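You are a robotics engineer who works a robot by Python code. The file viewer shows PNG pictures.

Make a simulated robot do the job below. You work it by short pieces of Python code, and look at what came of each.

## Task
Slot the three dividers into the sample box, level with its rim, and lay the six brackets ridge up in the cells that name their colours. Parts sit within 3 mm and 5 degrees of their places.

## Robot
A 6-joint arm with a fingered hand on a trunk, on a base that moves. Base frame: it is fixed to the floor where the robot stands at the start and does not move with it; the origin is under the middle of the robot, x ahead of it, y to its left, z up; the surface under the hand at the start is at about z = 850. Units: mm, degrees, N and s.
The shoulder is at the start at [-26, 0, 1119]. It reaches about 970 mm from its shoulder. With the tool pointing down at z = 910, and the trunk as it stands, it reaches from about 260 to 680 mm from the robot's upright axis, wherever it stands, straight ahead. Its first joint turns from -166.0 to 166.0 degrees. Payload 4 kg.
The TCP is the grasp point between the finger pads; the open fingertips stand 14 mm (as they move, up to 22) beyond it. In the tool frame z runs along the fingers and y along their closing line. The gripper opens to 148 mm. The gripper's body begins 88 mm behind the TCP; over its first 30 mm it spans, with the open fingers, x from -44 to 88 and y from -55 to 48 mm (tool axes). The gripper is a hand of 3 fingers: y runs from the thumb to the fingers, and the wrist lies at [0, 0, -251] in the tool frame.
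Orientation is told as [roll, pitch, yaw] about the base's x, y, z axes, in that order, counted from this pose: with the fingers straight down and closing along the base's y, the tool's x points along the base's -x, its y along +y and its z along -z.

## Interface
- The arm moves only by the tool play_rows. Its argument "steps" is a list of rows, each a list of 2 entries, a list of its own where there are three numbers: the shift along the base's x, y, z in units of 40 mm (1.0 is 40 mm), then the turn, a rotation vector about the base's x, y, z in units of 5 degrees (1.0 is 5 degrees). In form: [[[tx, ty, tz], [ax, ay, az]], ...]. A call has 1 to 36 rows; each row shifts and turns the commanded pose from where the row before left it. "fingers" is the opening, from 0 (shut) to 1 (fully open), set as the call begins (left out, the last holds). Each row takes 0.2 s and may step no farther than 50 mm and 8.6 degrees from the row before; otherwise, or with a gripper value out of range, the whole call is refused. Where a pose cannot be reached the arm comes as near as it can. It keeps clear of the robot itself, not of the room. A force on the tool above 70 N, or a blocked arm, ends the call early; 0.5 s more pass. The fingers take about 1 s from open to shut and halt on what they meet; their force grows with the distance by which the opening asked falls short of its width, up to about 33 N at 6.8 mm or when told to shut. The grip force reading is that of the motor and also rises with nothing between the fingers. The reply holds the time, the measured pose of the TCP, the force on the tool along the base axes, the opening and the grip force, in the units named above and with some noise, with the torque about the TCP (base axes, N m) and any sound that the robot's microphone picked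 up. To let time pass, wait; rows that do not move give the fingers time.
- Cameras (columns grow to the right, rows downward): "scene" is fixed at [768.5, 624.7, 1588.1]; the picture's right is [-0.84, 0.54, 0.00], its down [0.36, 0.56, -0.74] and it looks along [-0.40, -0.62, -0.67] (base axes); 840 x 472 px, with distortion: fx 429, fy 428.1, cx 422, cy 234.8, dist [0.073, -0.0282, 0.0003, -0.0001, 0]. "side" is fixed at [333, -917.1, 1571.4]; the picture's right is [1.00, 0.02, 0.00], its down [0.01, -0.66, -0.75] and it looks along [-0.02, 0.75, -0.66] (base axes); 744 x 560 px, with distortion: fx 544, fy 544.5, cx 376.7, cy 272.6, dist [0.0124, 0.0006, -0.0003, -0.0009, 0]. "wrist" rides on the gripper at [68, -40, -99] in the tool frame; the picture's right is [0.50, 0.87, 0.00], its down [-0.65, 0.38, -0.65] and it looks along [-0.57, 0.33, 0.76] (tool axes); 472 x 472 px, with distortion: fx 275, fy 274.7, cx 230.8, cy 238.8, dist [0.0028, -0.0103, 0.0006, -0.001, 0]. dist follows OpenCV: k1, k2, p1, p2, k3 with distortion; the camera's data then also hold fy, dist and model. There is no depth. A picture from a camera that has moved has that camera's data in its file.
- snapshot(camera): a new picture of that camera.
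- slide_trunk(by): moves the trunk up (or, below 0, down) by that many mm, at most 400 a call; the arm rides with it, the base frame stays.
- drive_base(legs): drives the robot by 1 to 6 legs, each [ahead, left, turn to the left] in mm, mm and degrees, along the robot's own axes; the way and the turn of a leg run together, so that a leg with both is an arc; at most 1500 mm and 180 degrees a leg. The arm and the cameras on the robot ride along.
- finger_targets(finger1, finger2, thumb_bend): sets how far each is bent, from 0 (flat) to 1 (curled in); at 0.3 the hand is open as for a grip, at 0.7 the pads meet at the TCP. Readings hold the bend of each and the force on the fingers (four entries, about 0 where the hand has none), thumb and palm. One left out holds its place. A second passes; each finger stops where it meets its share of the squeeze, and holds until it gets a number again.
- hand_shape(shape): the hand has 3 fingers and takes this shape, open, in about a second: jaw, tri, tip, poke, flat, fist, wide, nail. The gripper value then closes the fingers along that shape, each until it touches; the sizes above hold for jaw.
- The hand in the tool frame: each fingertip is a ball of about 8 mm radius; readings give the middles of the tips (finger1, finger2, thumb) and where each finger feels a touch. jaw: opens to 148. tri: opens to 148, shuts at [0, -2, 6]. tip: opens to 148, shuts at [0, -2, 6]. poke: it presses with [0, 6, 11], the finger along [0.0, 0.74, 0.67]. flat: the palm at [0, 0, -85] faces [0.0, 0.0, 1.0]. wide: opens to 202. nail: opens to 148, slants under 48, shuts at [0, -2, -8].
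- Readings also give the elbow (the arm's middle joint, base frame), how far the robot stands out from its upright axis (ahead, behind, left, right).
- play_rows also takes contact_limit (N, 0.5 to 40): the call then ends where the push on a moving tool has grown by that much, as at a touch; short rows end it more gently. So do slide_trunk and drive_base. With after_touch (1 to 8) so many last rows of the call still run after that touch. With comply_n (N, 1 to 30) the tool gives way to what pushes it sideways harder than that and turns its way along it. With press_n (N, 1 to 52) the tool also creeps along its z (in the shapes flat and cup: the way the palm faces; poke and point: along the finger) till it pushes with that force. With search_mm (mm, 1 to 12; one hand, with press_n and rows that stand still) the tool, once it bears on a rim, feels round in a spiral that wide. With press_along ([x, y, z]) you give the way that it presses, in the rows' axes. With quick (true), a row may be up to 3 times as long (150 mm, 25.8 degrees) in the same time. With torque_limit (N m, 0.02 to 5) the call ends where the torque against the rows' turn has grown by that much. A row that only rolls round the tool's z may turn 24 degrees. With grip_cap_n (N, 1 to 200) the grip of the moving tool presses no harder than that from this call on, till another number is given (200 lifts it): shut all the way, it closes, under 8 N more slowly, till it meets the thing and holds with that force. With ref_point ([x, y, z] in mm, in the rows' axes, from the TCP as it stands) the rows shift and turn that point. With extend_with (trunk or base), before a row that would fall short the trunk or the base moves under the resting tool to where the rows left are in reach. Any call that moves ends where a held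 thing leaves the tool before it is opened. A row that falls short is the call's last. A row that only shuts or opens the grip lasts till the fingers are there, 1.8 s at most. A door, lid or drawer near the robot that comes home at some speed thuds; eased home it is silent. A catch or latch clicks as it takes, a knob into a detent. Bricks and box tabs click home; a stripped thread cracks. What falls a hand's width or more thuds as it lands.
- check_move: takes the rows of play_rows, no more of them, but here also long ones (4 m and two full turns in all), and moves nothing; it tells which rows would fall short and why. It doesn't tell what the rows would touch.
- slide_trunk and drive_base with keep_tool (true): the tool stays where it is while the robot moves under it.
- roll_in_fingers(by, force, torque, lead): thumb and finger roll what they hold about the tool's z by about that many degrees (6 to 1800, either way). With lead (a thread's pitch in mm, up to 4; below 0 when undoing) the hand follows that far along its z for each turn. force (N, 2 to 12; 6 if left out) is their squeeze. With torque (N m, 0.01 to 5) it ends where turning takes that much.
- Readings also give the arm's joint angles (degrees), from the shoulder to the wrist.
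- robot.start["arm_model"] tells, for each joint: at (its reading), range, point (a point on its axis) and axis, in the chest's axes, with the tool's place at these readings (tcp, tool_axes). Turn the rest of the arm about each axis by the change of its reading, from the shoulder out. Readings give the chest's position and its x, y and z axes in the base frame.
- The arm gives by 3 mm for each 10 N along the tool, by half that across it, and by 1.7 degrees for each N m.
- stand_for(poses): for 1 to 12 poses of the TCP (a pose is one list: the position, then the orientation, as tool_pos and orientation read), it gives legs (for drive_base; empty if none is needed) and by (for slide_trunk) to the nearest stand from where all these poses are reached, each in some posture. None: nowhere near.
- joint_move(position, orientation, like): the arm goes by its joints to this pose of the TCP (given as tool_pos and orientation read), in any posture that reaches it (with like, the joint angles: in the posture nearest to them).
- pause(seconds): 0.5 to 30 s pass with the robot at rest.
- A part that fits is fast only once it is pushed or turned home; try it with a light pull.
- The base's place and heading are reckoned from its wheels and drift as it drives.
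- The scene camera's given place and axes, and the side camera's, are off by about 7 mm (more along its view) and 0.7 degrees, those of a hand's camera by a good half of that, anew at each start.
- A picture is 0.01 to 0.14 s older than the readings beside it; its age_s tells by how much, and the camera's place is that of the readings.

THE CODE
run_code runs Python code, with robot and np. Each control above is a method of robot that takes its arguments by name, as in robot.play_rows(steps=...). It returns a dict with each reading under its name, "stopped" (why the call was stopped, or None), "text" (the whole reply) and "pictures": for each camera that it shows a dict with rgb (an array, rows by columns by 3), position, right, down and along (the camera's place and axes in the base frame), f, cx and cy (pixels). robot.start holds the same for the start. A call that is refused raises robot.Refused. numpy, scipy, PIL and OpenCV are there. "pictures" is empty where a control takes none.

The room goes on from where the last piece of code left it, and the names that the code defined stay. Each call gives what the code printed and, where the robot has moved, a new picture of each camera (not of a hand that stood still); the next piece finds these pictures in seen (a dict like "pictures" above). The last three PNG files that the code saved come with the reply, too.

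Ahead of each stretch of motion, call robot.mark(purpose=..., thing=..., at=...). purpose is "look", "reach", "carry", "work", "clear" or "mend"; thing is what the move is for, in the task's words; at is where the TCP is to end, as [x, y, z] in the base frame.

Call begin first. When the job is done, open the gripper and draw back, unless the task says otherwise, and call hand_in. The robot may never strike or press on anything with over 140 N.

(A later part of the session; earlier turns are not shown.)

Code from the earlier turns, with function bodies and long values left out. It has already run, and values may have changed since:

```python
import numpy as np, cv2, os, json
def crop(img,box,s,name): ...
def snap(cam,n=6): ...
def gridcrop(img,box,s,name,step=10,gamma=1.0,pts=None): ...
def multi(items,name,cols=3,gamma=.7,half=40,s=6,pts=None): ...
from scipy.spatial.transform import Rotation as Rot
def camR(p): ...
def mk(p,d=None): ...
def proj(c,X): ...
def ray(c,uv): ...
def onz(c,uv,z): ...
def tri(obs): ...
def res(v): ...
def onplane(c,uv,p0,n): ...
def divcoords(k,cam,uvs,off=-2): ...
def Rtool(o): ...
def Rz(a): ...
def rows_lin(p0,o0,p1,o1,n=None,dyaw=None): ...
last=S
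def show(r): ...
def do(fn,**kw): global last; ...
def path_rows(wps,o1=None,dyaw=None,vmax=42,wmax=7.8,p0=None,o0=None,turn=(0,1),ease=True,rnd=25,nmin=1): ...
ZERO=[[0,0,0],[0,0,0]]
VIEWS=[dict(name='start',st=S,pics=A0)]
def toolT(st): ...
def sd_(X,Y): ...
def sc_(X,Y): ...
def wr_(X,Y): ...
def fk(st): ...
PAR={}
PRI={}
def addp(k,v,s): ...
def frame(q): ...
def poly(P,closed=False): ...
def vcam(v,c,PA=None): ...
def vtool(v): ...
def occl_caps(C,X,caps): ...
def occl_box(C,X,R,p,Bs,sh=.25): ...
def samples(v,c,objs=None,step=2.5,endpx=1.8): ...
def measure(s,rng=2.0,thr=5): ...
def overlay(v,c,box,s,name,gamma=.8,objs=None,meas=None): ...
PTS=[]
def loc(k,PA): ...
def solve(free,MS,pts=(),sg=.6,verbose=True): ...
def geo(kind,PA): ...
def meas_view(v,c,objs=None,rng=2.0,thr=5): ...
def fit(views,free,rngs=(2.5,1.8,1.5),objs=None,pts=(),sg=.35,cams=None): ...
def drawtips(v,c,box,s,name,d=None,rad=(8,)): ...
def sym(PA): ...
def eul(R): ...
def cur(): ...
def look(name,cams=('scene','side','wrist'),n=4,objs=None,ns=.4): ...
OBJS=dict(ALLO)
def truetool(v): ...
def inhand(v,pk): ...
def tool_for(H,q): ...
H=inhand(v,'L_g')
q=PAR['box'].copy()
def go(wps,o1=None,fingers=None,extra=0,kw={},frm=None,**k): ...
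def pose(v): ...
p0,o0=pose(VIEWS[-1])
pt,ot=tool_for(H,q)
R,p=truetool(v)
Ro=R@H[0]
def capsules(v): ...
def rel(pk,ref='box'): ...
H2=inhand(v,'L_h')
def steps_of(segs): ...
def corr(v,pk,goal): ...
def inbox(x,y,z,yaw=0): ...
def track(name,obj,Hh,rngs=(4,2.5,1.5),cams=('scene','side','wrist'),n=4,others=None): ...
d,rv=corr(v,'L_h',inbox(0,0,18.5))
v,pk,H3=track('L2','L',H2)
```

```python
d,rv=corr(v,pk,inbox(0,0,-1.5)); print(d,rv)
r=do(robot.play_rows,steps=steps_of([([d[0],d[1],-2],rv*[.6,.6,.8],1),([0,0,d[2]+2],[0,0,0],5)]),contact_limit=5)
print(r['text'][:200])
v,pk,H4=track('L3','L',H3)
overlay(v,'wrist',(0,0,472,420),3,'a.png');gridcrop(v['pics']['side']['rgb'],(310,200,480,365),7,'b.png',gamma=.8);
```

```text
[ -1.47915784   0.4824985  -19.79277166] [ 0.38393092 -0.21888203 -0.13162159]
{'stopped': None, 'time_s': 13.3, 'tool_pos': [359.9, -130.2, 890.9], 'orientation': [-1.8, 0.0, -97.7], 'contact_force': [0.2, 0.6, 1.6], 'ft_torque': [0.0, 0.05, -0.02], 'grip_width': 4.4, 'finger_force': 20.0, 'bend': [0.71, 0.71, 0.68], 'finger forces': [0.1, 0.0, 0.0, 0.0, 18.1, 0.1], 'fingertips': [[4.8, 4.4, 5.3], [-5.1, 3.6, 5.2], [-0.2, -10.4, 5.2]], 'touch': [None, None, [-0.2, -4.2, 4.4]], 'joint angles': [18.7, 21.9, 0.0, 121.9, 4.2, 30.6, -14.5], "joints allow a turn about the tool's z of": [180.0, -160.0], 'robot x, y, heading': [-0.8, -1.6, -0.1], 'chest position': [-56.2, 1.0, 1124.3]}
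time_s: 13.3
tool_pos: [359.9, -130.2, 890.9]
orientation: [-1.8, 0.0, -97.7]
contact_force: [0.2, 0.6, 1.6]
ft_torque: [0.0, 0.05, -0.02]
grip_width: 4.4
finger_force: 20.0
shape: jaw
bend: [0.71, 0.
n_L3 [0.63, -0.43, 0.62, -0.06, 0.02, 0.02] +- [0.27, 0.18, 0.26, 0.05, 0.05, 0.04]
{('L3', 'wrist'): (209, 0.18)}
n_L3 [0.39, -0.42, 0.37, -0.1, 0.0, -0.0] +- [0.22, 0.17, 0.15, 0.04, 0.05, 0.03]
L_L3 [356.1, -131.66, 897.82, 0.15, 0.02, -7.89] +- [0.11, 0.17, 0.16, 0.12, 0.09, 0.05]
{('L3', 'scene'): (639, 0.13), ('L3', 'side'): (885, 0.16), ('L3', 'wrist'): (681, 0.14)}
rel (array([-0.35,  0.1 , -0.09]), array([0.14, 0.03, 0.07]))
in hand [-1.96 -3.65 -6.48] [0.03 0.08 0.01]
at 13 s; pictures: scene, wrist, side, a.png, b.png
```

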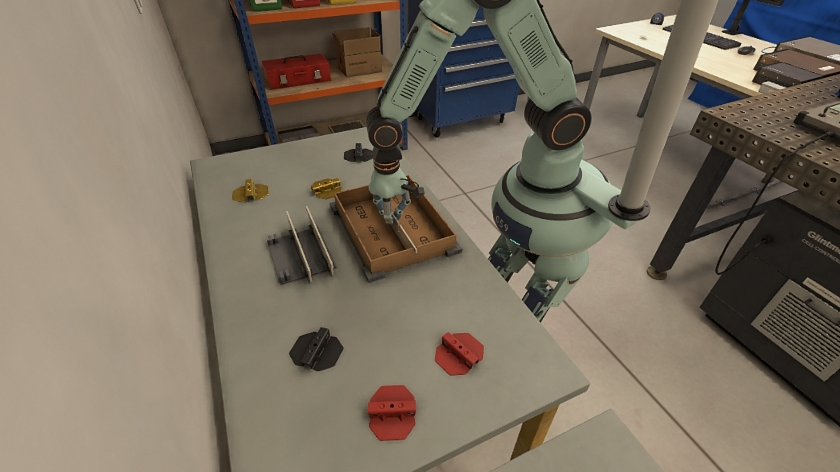

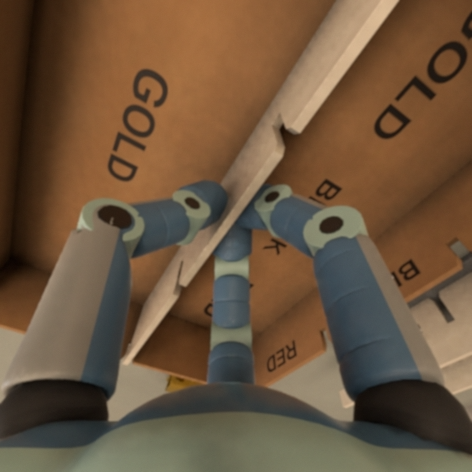

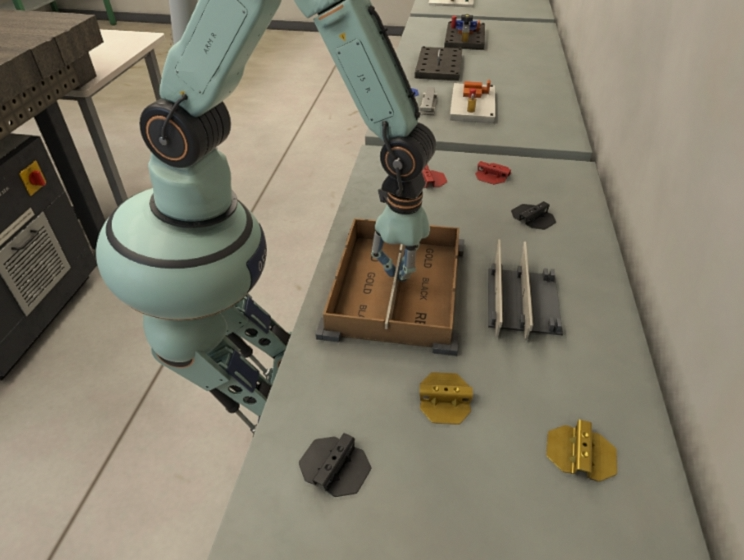

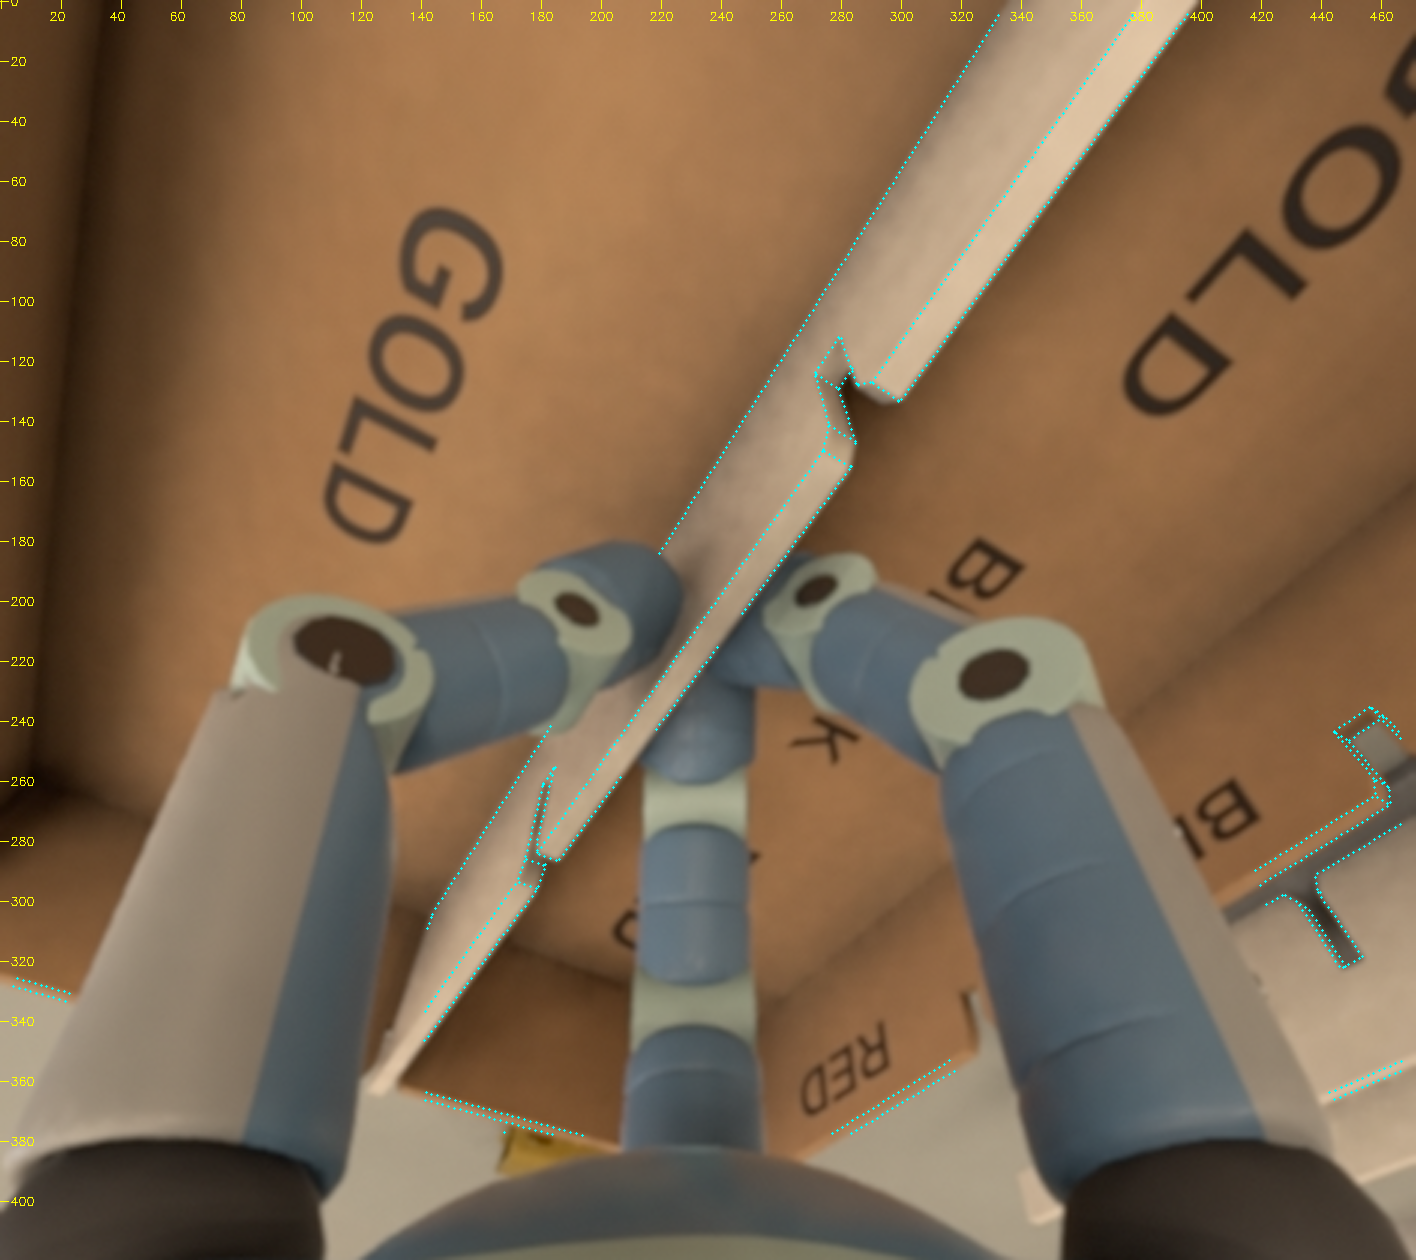

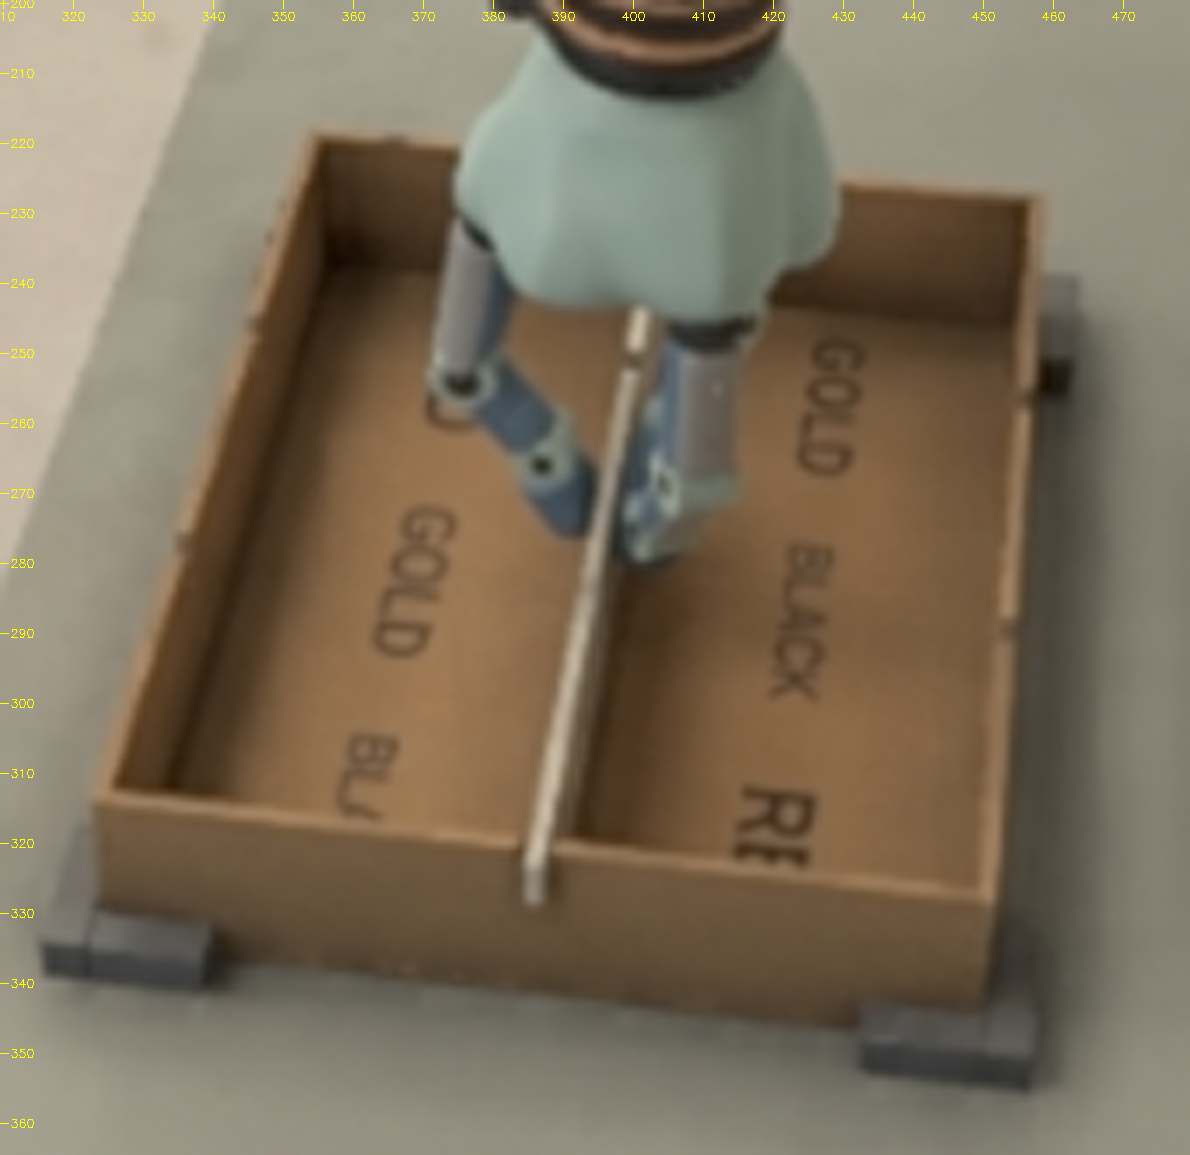

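```python
def play(rows,**kw):
    r=do(robot.play_rows,steps=rows,**kw); p,o=cur(); print('now',p.round(2),o.round(2),'rows',len(rows)); return r
addp('L_in',PAR['L_L3'],[1,1,1,.3,1,.3]); OBJS['L']='L_in'
p0,o0=pose(VIEWS[-1]); p0=p0-[0,0,.6]
def div_grasp(k):
    psi=PAR[k][5]-90; t=PAR[k][:3]+Rtool([0,0,psi])@np.array([-42,3.6,0]); t[2]-=7; return t,psi
tgt,psi=div_grasp('N'); print(tgt,psi)
robot.mark(purpose='clear',thing='long divider',at=(p0+[0,0,30]).tolist())
r=play([ZERO],fingers=.2)
robot.mark(purpose='reach',thing='first cross divider',at=tgt.tolist())
r=play(path_rows([p0+[0,0,52],tgt+[0,0,52],tgt],[0,0,psi],p0=p0,o0=o0,vmax=34,turn=(.1,.8),rnd=24))
v=look('atN',ns=.6); fit([v],['n_atN'],rngs=(5,3,1.5),cams=['wrist'],objs=['N','M','box']); fit([v],['L_in'],rngs=(2,1.5),objs=['L'])
print(rel('L_in'), inhand(v,'N')[1])
overlay(v,'wrist',(0,0,472,420),3,'a.png');
```

```text
[ 542.5917496  -200.706383    891.74535124] -97.95012786301892
{'stopped': None, 'time_s': 14.5, 'tool_pos': [359.7, -130.2, 890.7], 'orientation': [-1.8, 0.0, -97.7], 'contact_force': [-0.4, -0.2, 0.1], 'mean force': [0.21, -0.05, 0.6], 'ft_torque': [-0.02, -0.05, 0.01], 'grip_width': 30.8, 'finger_force': 0.0, 'bend': [0.63, 0.62, 0.61], 'finger forces': [0.0, 0.1, 0.1, 0.0, 0.1, 0.0], 'fingertips': [[19.1, 11.4, 4.9], [-19.8, 10.4, 5.4], [0.2, -23.5, 5.3]], 'joint angles': [18.7, 21.9, 0.0, 121.9, 4.2, 30.5, -14.5], "joints allow a turn about the tool's z of": [180.0, -160.0], 'robot x, y, heading': [-0.8, -1.6, -0.1], 'chest position': [-56.3, 1.0, 1124.2]}
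now [ 359.25 -130.47  891.64] [-1.820e+00 -4.000e-02 -9.778e+01] rows 1
{'stopped': None, 'time_s': 17.1, 'tool_pos': [546.1, -201.3, 893.6], 'orientation': [-0.1, 0.0, -98.1], 'contact_force': [-1.0, -0.1, 0.1], 'ft_torque': [0.01, 0.01, 0.01], 'grip_width': 30.5, 'finger_force': 0.1, 'bend': [0.62, 0.62, 0.61], 'finger forces': [0.0, 0.0, 0.0, 0.1, 0.0, 0.0], 'fingertips': [[19.1, 11.4, 4.9], [-19.8, 10.4, 5.4], [0.2, -23.5, 5.3]], 'joint angles': [19.8, 42.8, 0.0, 78.0, 3.4, 51.9, -13.6], "joints allow a turn about the tool's z of": [180.0, -160.0], 'robot x, y, heading': [-0.8, -1.6, -0.1], 'chest position': [-56.2, 0.9, 1124.3]}
now [ 545.09 -201.76  893.89] [-1.600e-01  8.000e-02 -9.798e+01] rows 11
n_atN [-0.36, -0.04, 0.54, 0.02, 0.01, -0.07] +- [0.11, 0.11, 0.06, 0.05, 0.04, 0.03]
{('atN', 'wrist'): (877, 0.25)}
L_in [356.13, -131.59, 897.27, 0.13, 0.41, -7.95] +- [0.23, 0.82, 0.6, 0.25, 0.33, 0.09]
{('atN', 'scene'): (84, 0.12), ('atN', 'side'): (100, 0.16)}
(array([-0.33,  0.18, -0.64]), array([0.12, 0.42, 0.01])) [43.18269453 -6.14810413 -5.1896833 ]
at 17 s; pictures: scene, wrist, side, a.png
```

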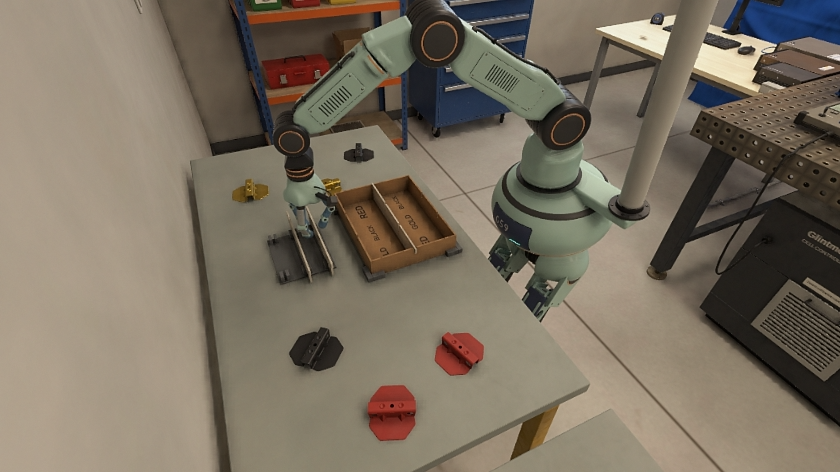

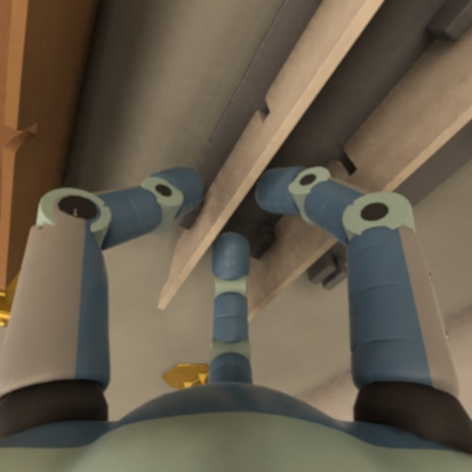

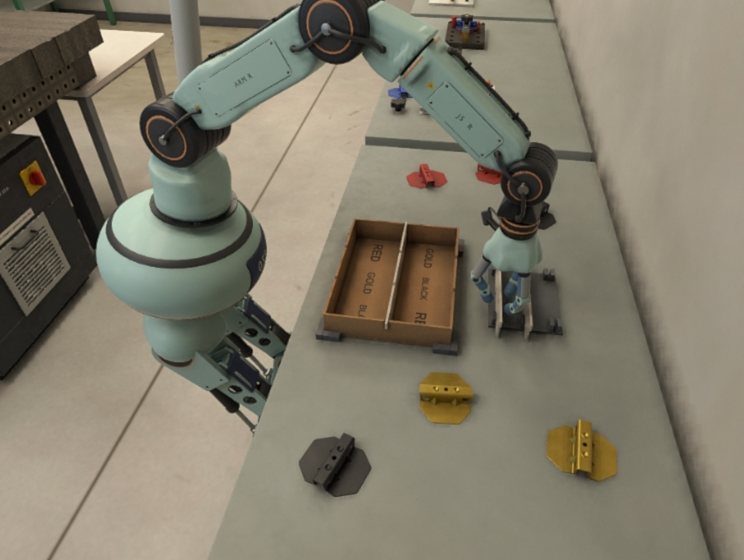

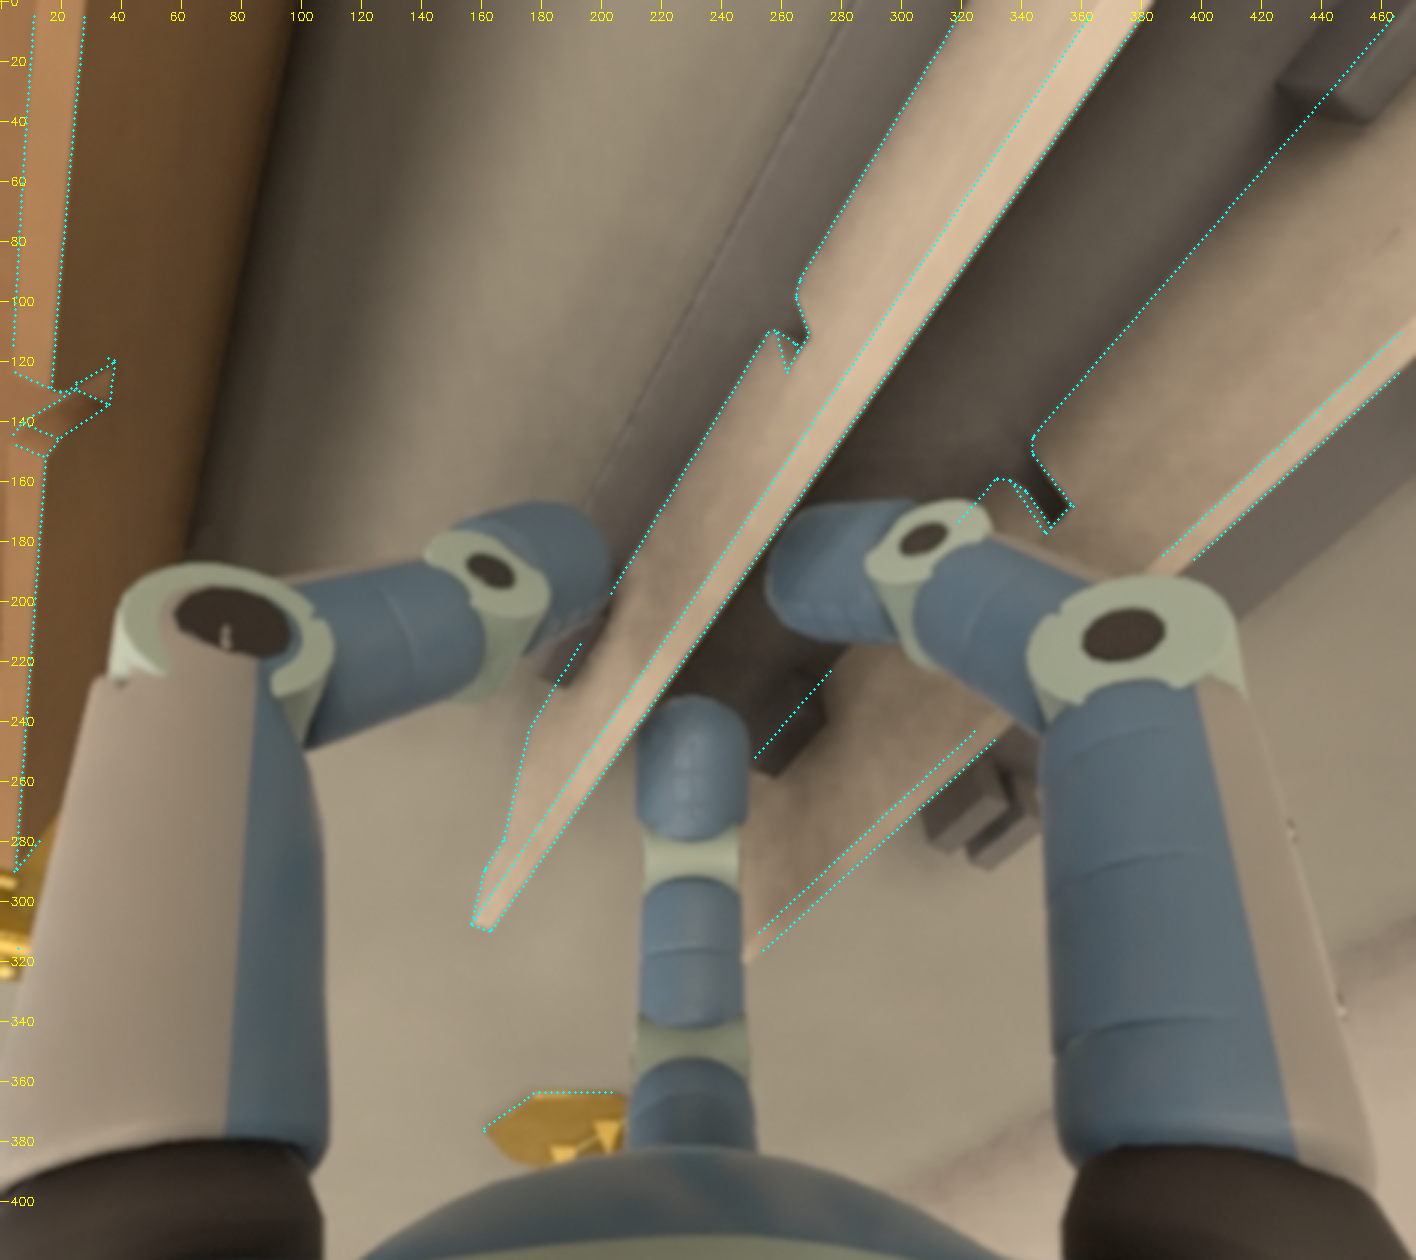

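```python
R,p=truetool(v); h=inhand(v,'N')[1]; d=R@np.array([0,h[1]+3.6,h[2]+7]); print(d)
r=play(steps_of([(d,[0,0,0],1)]))
r=play([ZERO],fingers=0.,grip_cap_n=25)
def gripview(name,obj,others):
    pk=obj+'_'+name; addp(pk,PAR[OBJS[obj]],[3,3,3,1,3,1]); OBJS[obj]=pk
    v=look(name,('wrist',),ns=.6); fit([v],['n_'+name],rngs=(5,3,1.5),objs=others); fit([v],[pk],rngs=(5,3,1.5),objs=[obj])
    Hh=inhand(v,pk); print(Hh[0].round(4),Hh[1].round(2)); return v,pk,Hh
v,pk,HN=gripview('gN','N',['M','box','G2'])
overlay(v,'wrist',(0,0,472,420),3,'a.png');
```

```text
[-2.52641682  0.35960054 -1.80498938]
{'stopped': None, 'time_s': 17.7, 'tool_pos': [543.1, -201.7, 890.8], 'orientation': [0.0, 0.0, -98.1], 'contact_force': [-0.9, -0.1, -0.2], 'ft_torque': [0.04, 0.01, 0.0], 'grip_width': 30.5, 'finger_force': 0.1, 'bend': [0.62, 0.62, 0.61], 'finger forces': [0.0, 0.0, 0.0, 0.1, 0.1, 0.0], 'fingertips': [[19.1, 11.4, 4.9], [-19.8, 10.4, 5.4], [0.2, -23.5, 5.3]], 'joint angles': [19.8, 42.6, 0.0, 78.9, 3.5, 51.2, -13.7], "joints allow a turn about the tool's z of": [180.0, -160.0], 'robot x, y, heading': [-0.8, -1.6, -0.1], 'chest position': [-56.3, 1.0, 1124.2]}
now [ 542.68 -202.5   891.76] [-9.000e-02 -2.000e-02 -9.806e+01] rows 1
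{'stopped': None, 'time_s': 19.2, 'tool_pos': [542.9, -201.7, 890.8], 'orientation': [0.0, 0.0, -98.1], 'contact_force': [-1.1, -0.7, -0.6], 'mean force': [-0.16, -0.03, 0.04], 'ft_torque': [-0.02, 0.02, 0.0], 'grip_width': 1.6, 'finger_force': 24.9, 'bend': [0.7, 0.71, 0.69], 'finger forces': [17.9, 17.6, 0.1, 0.1, 19.4, 0.0], 'fingertips': [[6.1, 4.9, 5.8], [-5.5, 4.2, 5.3], [0.6, -8.9, 6.5]], 'touch': [[3.2, 2.4, 4.8], [-2.6, 1.4, 4.7], [-0.1, -5.2, 6.4]], 'joint angles': [19.8, 42.6, 0.0, 78.9, 3.5, 51.2, -13.7], "joints allow a turn about the tool's z of": [180.0, -160.0], 'robot x, y, heading': [-0.8, -1.6, -0.1], 'chest position': [-56.4, 1.0, 1124.2]}
now [ 542.43 -202.5   891.65] [-1.200e-01 -3.000e-02 -9.806e+01] rows 1
n_gN [0.33, -0.86, 0.25, -0.05, -0.02, -0.01] +- [0.15, 0.09, 0.04, 0.04, 0.05, 0.03]
{('gN', 'wrist'): (485, 0.13)}
N_gN [546.13, -158.63, 898.63, -0.55, 0.36, -8.01] +- [0.24, 0.09, 0.59, 0.31, 0.14, 0.11]
{('gN', 'wrist'): (408, 0.12)}
[[ 8.000e-04  1.000e+00  1.000e-02]
 [ 1.000e+00 -8.000e-04  4.200e-03]
 [ 4.200e-03  1.000e-02 -9.999e-01]] [43.28 -2.54 -7.77]
at 19 s; pictures: scene, wrist, side, a.png
```

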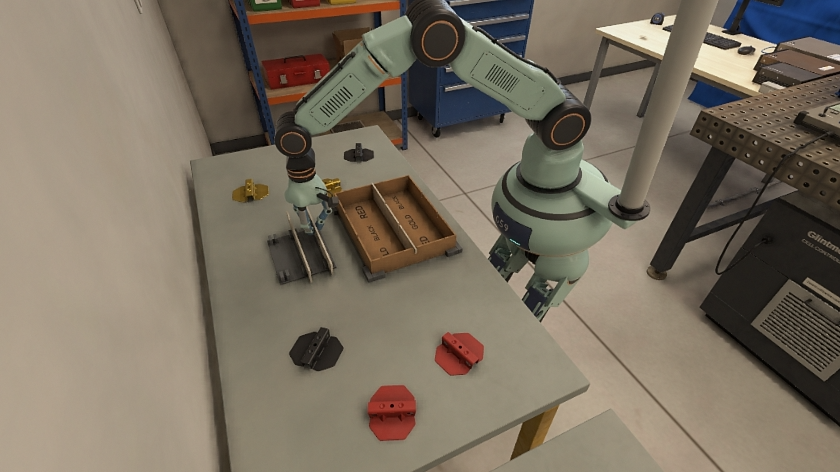

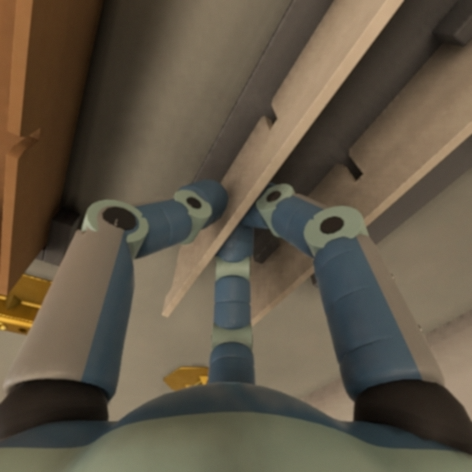

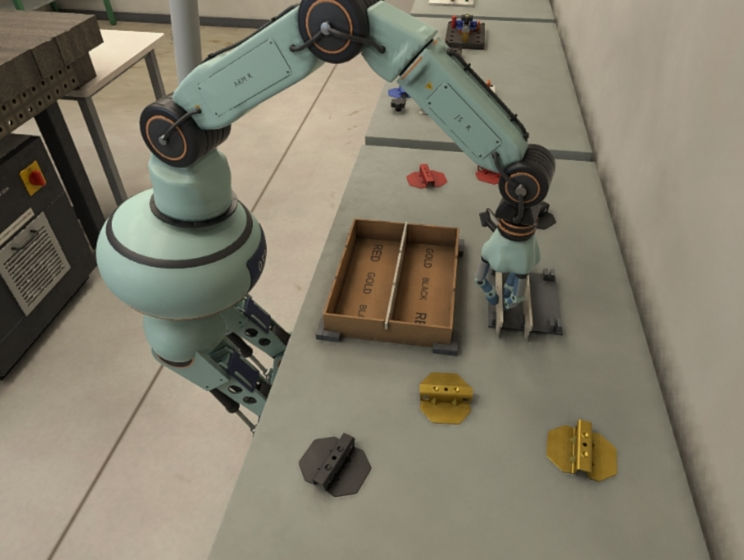

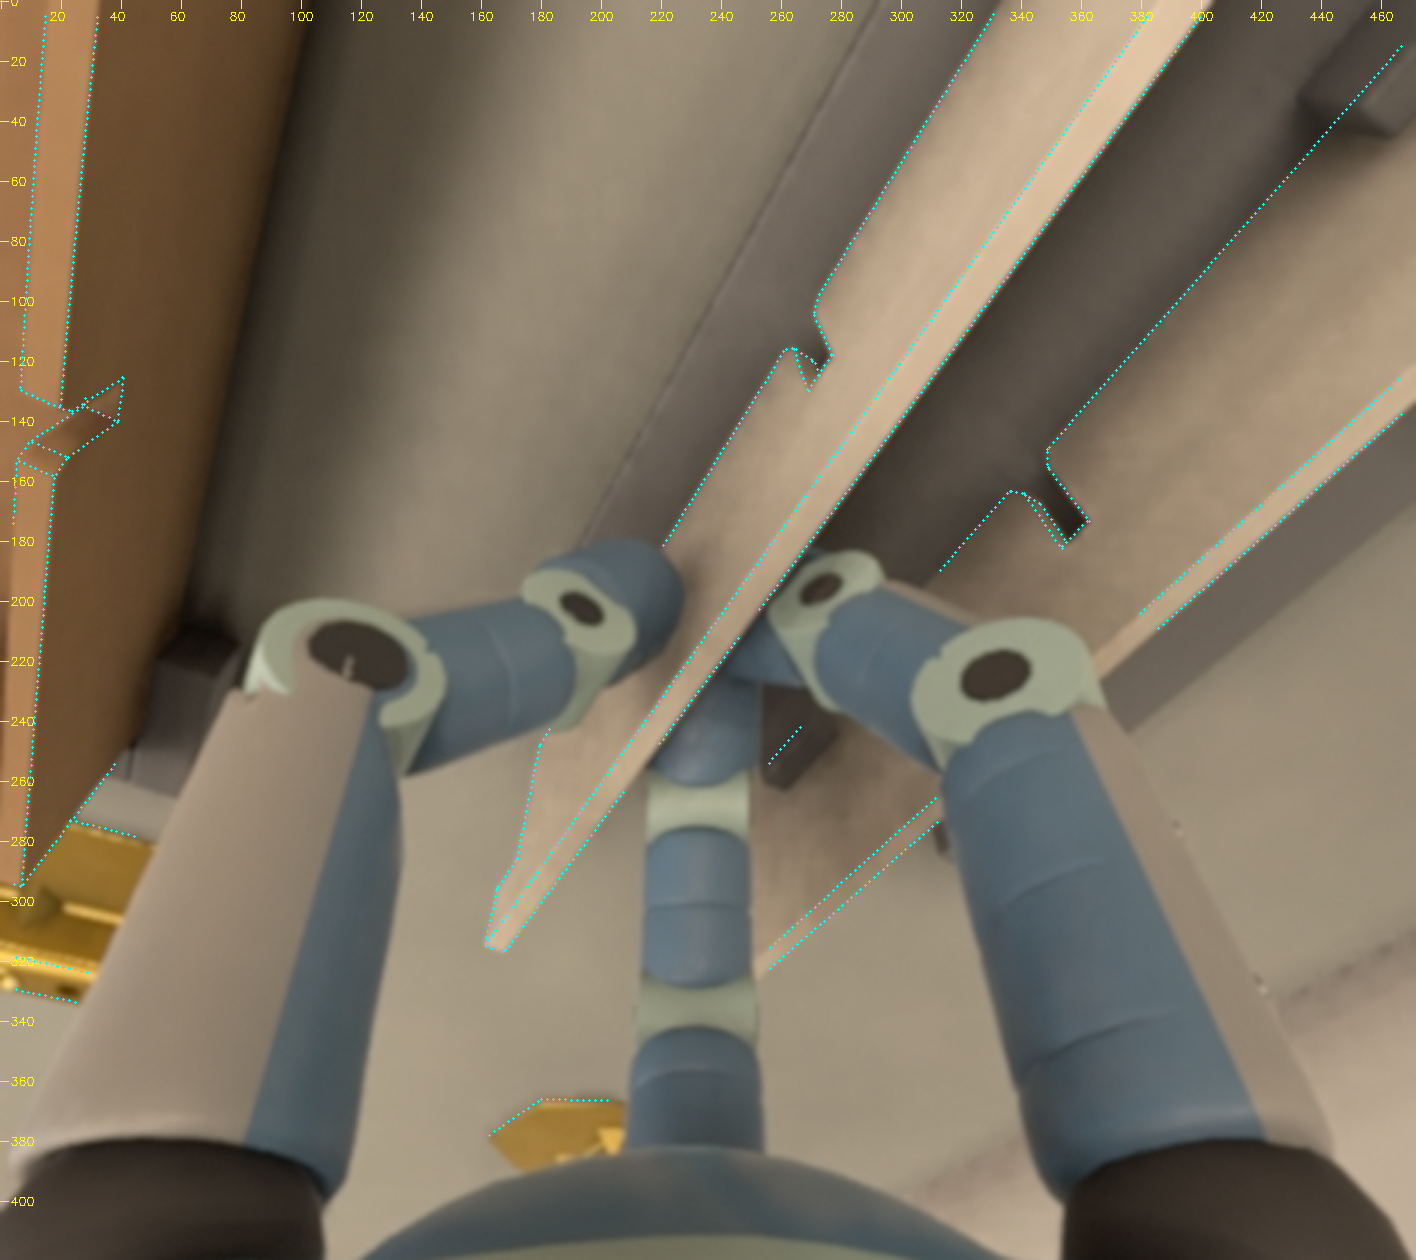

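```python
ny=PAR['bd'][3]
p0,o0=pose(v); pt,ot=tool_for(HN,inbox(0,ny,47.5+7,90)); ot[1]=0; print(pt,ot)
robot.mark(purpose='carry',thing='first cross divider',at=(pt-[0,0,54.5]).tolist())
rows=path_rows([p0+[0,0,82],pt+[0,0,28],pt],ot,p0=p0,o0=o0,turn=(.24,.9),vmax=38,rnd=22)
print(len(rows),robot.check_move(steps=rows)['text'][:30])
r=play(rows+[ZERO])
v,pk,HN2=track('N1','N',HN)
overlay(v,'wrist',(0,0,472,420),3,'a.png');overlay(v,'side',(310,180,480,365),7,'b.png');overlay(v,'scene',(320,145,475,290),8,'c.png');
```

```text
[406.09170218 -88.61308659 944.21810429] [ 0.23936873  0.         -8.00502141]
20 every row is in reach
fingerti
{'stopped': None, 'time_s': 23.8, 'tool_pos': [403.5, -88.0, 943.0], 'orientation': [0.2, 0.1, -8.2], 'contact_force': [0.4, -0.1, -0.8], 'ft_torque': [-0.02, 0.0, 0.01], 'grip_width': 1.6, 'finger_force': 25.1, 'bend': [0.71, 0.71, 0.69], 'finger forces': [0.0, 0.1, 0.0, 0.0, 25.4, 0.0], 'fingertips': [[4.7, 4.6, 5.0], [-5.5, 4.2, 5.3], [0.6, -8.9, 6.5]], 'touch': [None, None, [-0.1, -5.4, 6.1]], 'joint angles': [12.1, 17.6, 0.0, 116.3, 3.0, 38.6, -96.2], "joints allow a turn about the tool's z of": [270.0, -70.0], 'robot x, y, heading': [-0.8, -1.6, -0.1], 'chest position': [-56.3, 1.0, 1124.3]}
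now [401.84 -87.81 942.73] [ 0.19  0.17 -8.08] rows 21
n_N1 [-0.41, 0.97, -0.3, -0.11, 0.06, 0.02] +- [0.1, 0.09, 0.08, 0.02, 0.02, 0.02]
{('N1', 'wrist'): (735, 0.22)}
n_N1 [-0.43, 0.95, -0.28, -0.11, 0.05, 0.02] +- [0.1, 0.08, 0.08, 0.02, 0.02, 0.02]
N_N1 [358.86, -84.79, 951.42, -0.46, -0.75, 82.44] +- [0.13, 0.09, 0.15, 0.12, 0.09, 0.04]
{('N1', 'scene'): (632, 0.14), ('N1', 'side'): (924, 0.17), ('N1', 'wrist'): (1126, 0.14)}
rel (array([-4.1 , 46.91, 53.5 ]), array([-0.45, -0.74, 90.4 ]))
in hand [43.59 -2.73 -7.83] [-0.91 -0.12 -0.5 ]
at 24 s; pictures: scene, wrist, side, a.png, b.png, c.png
```

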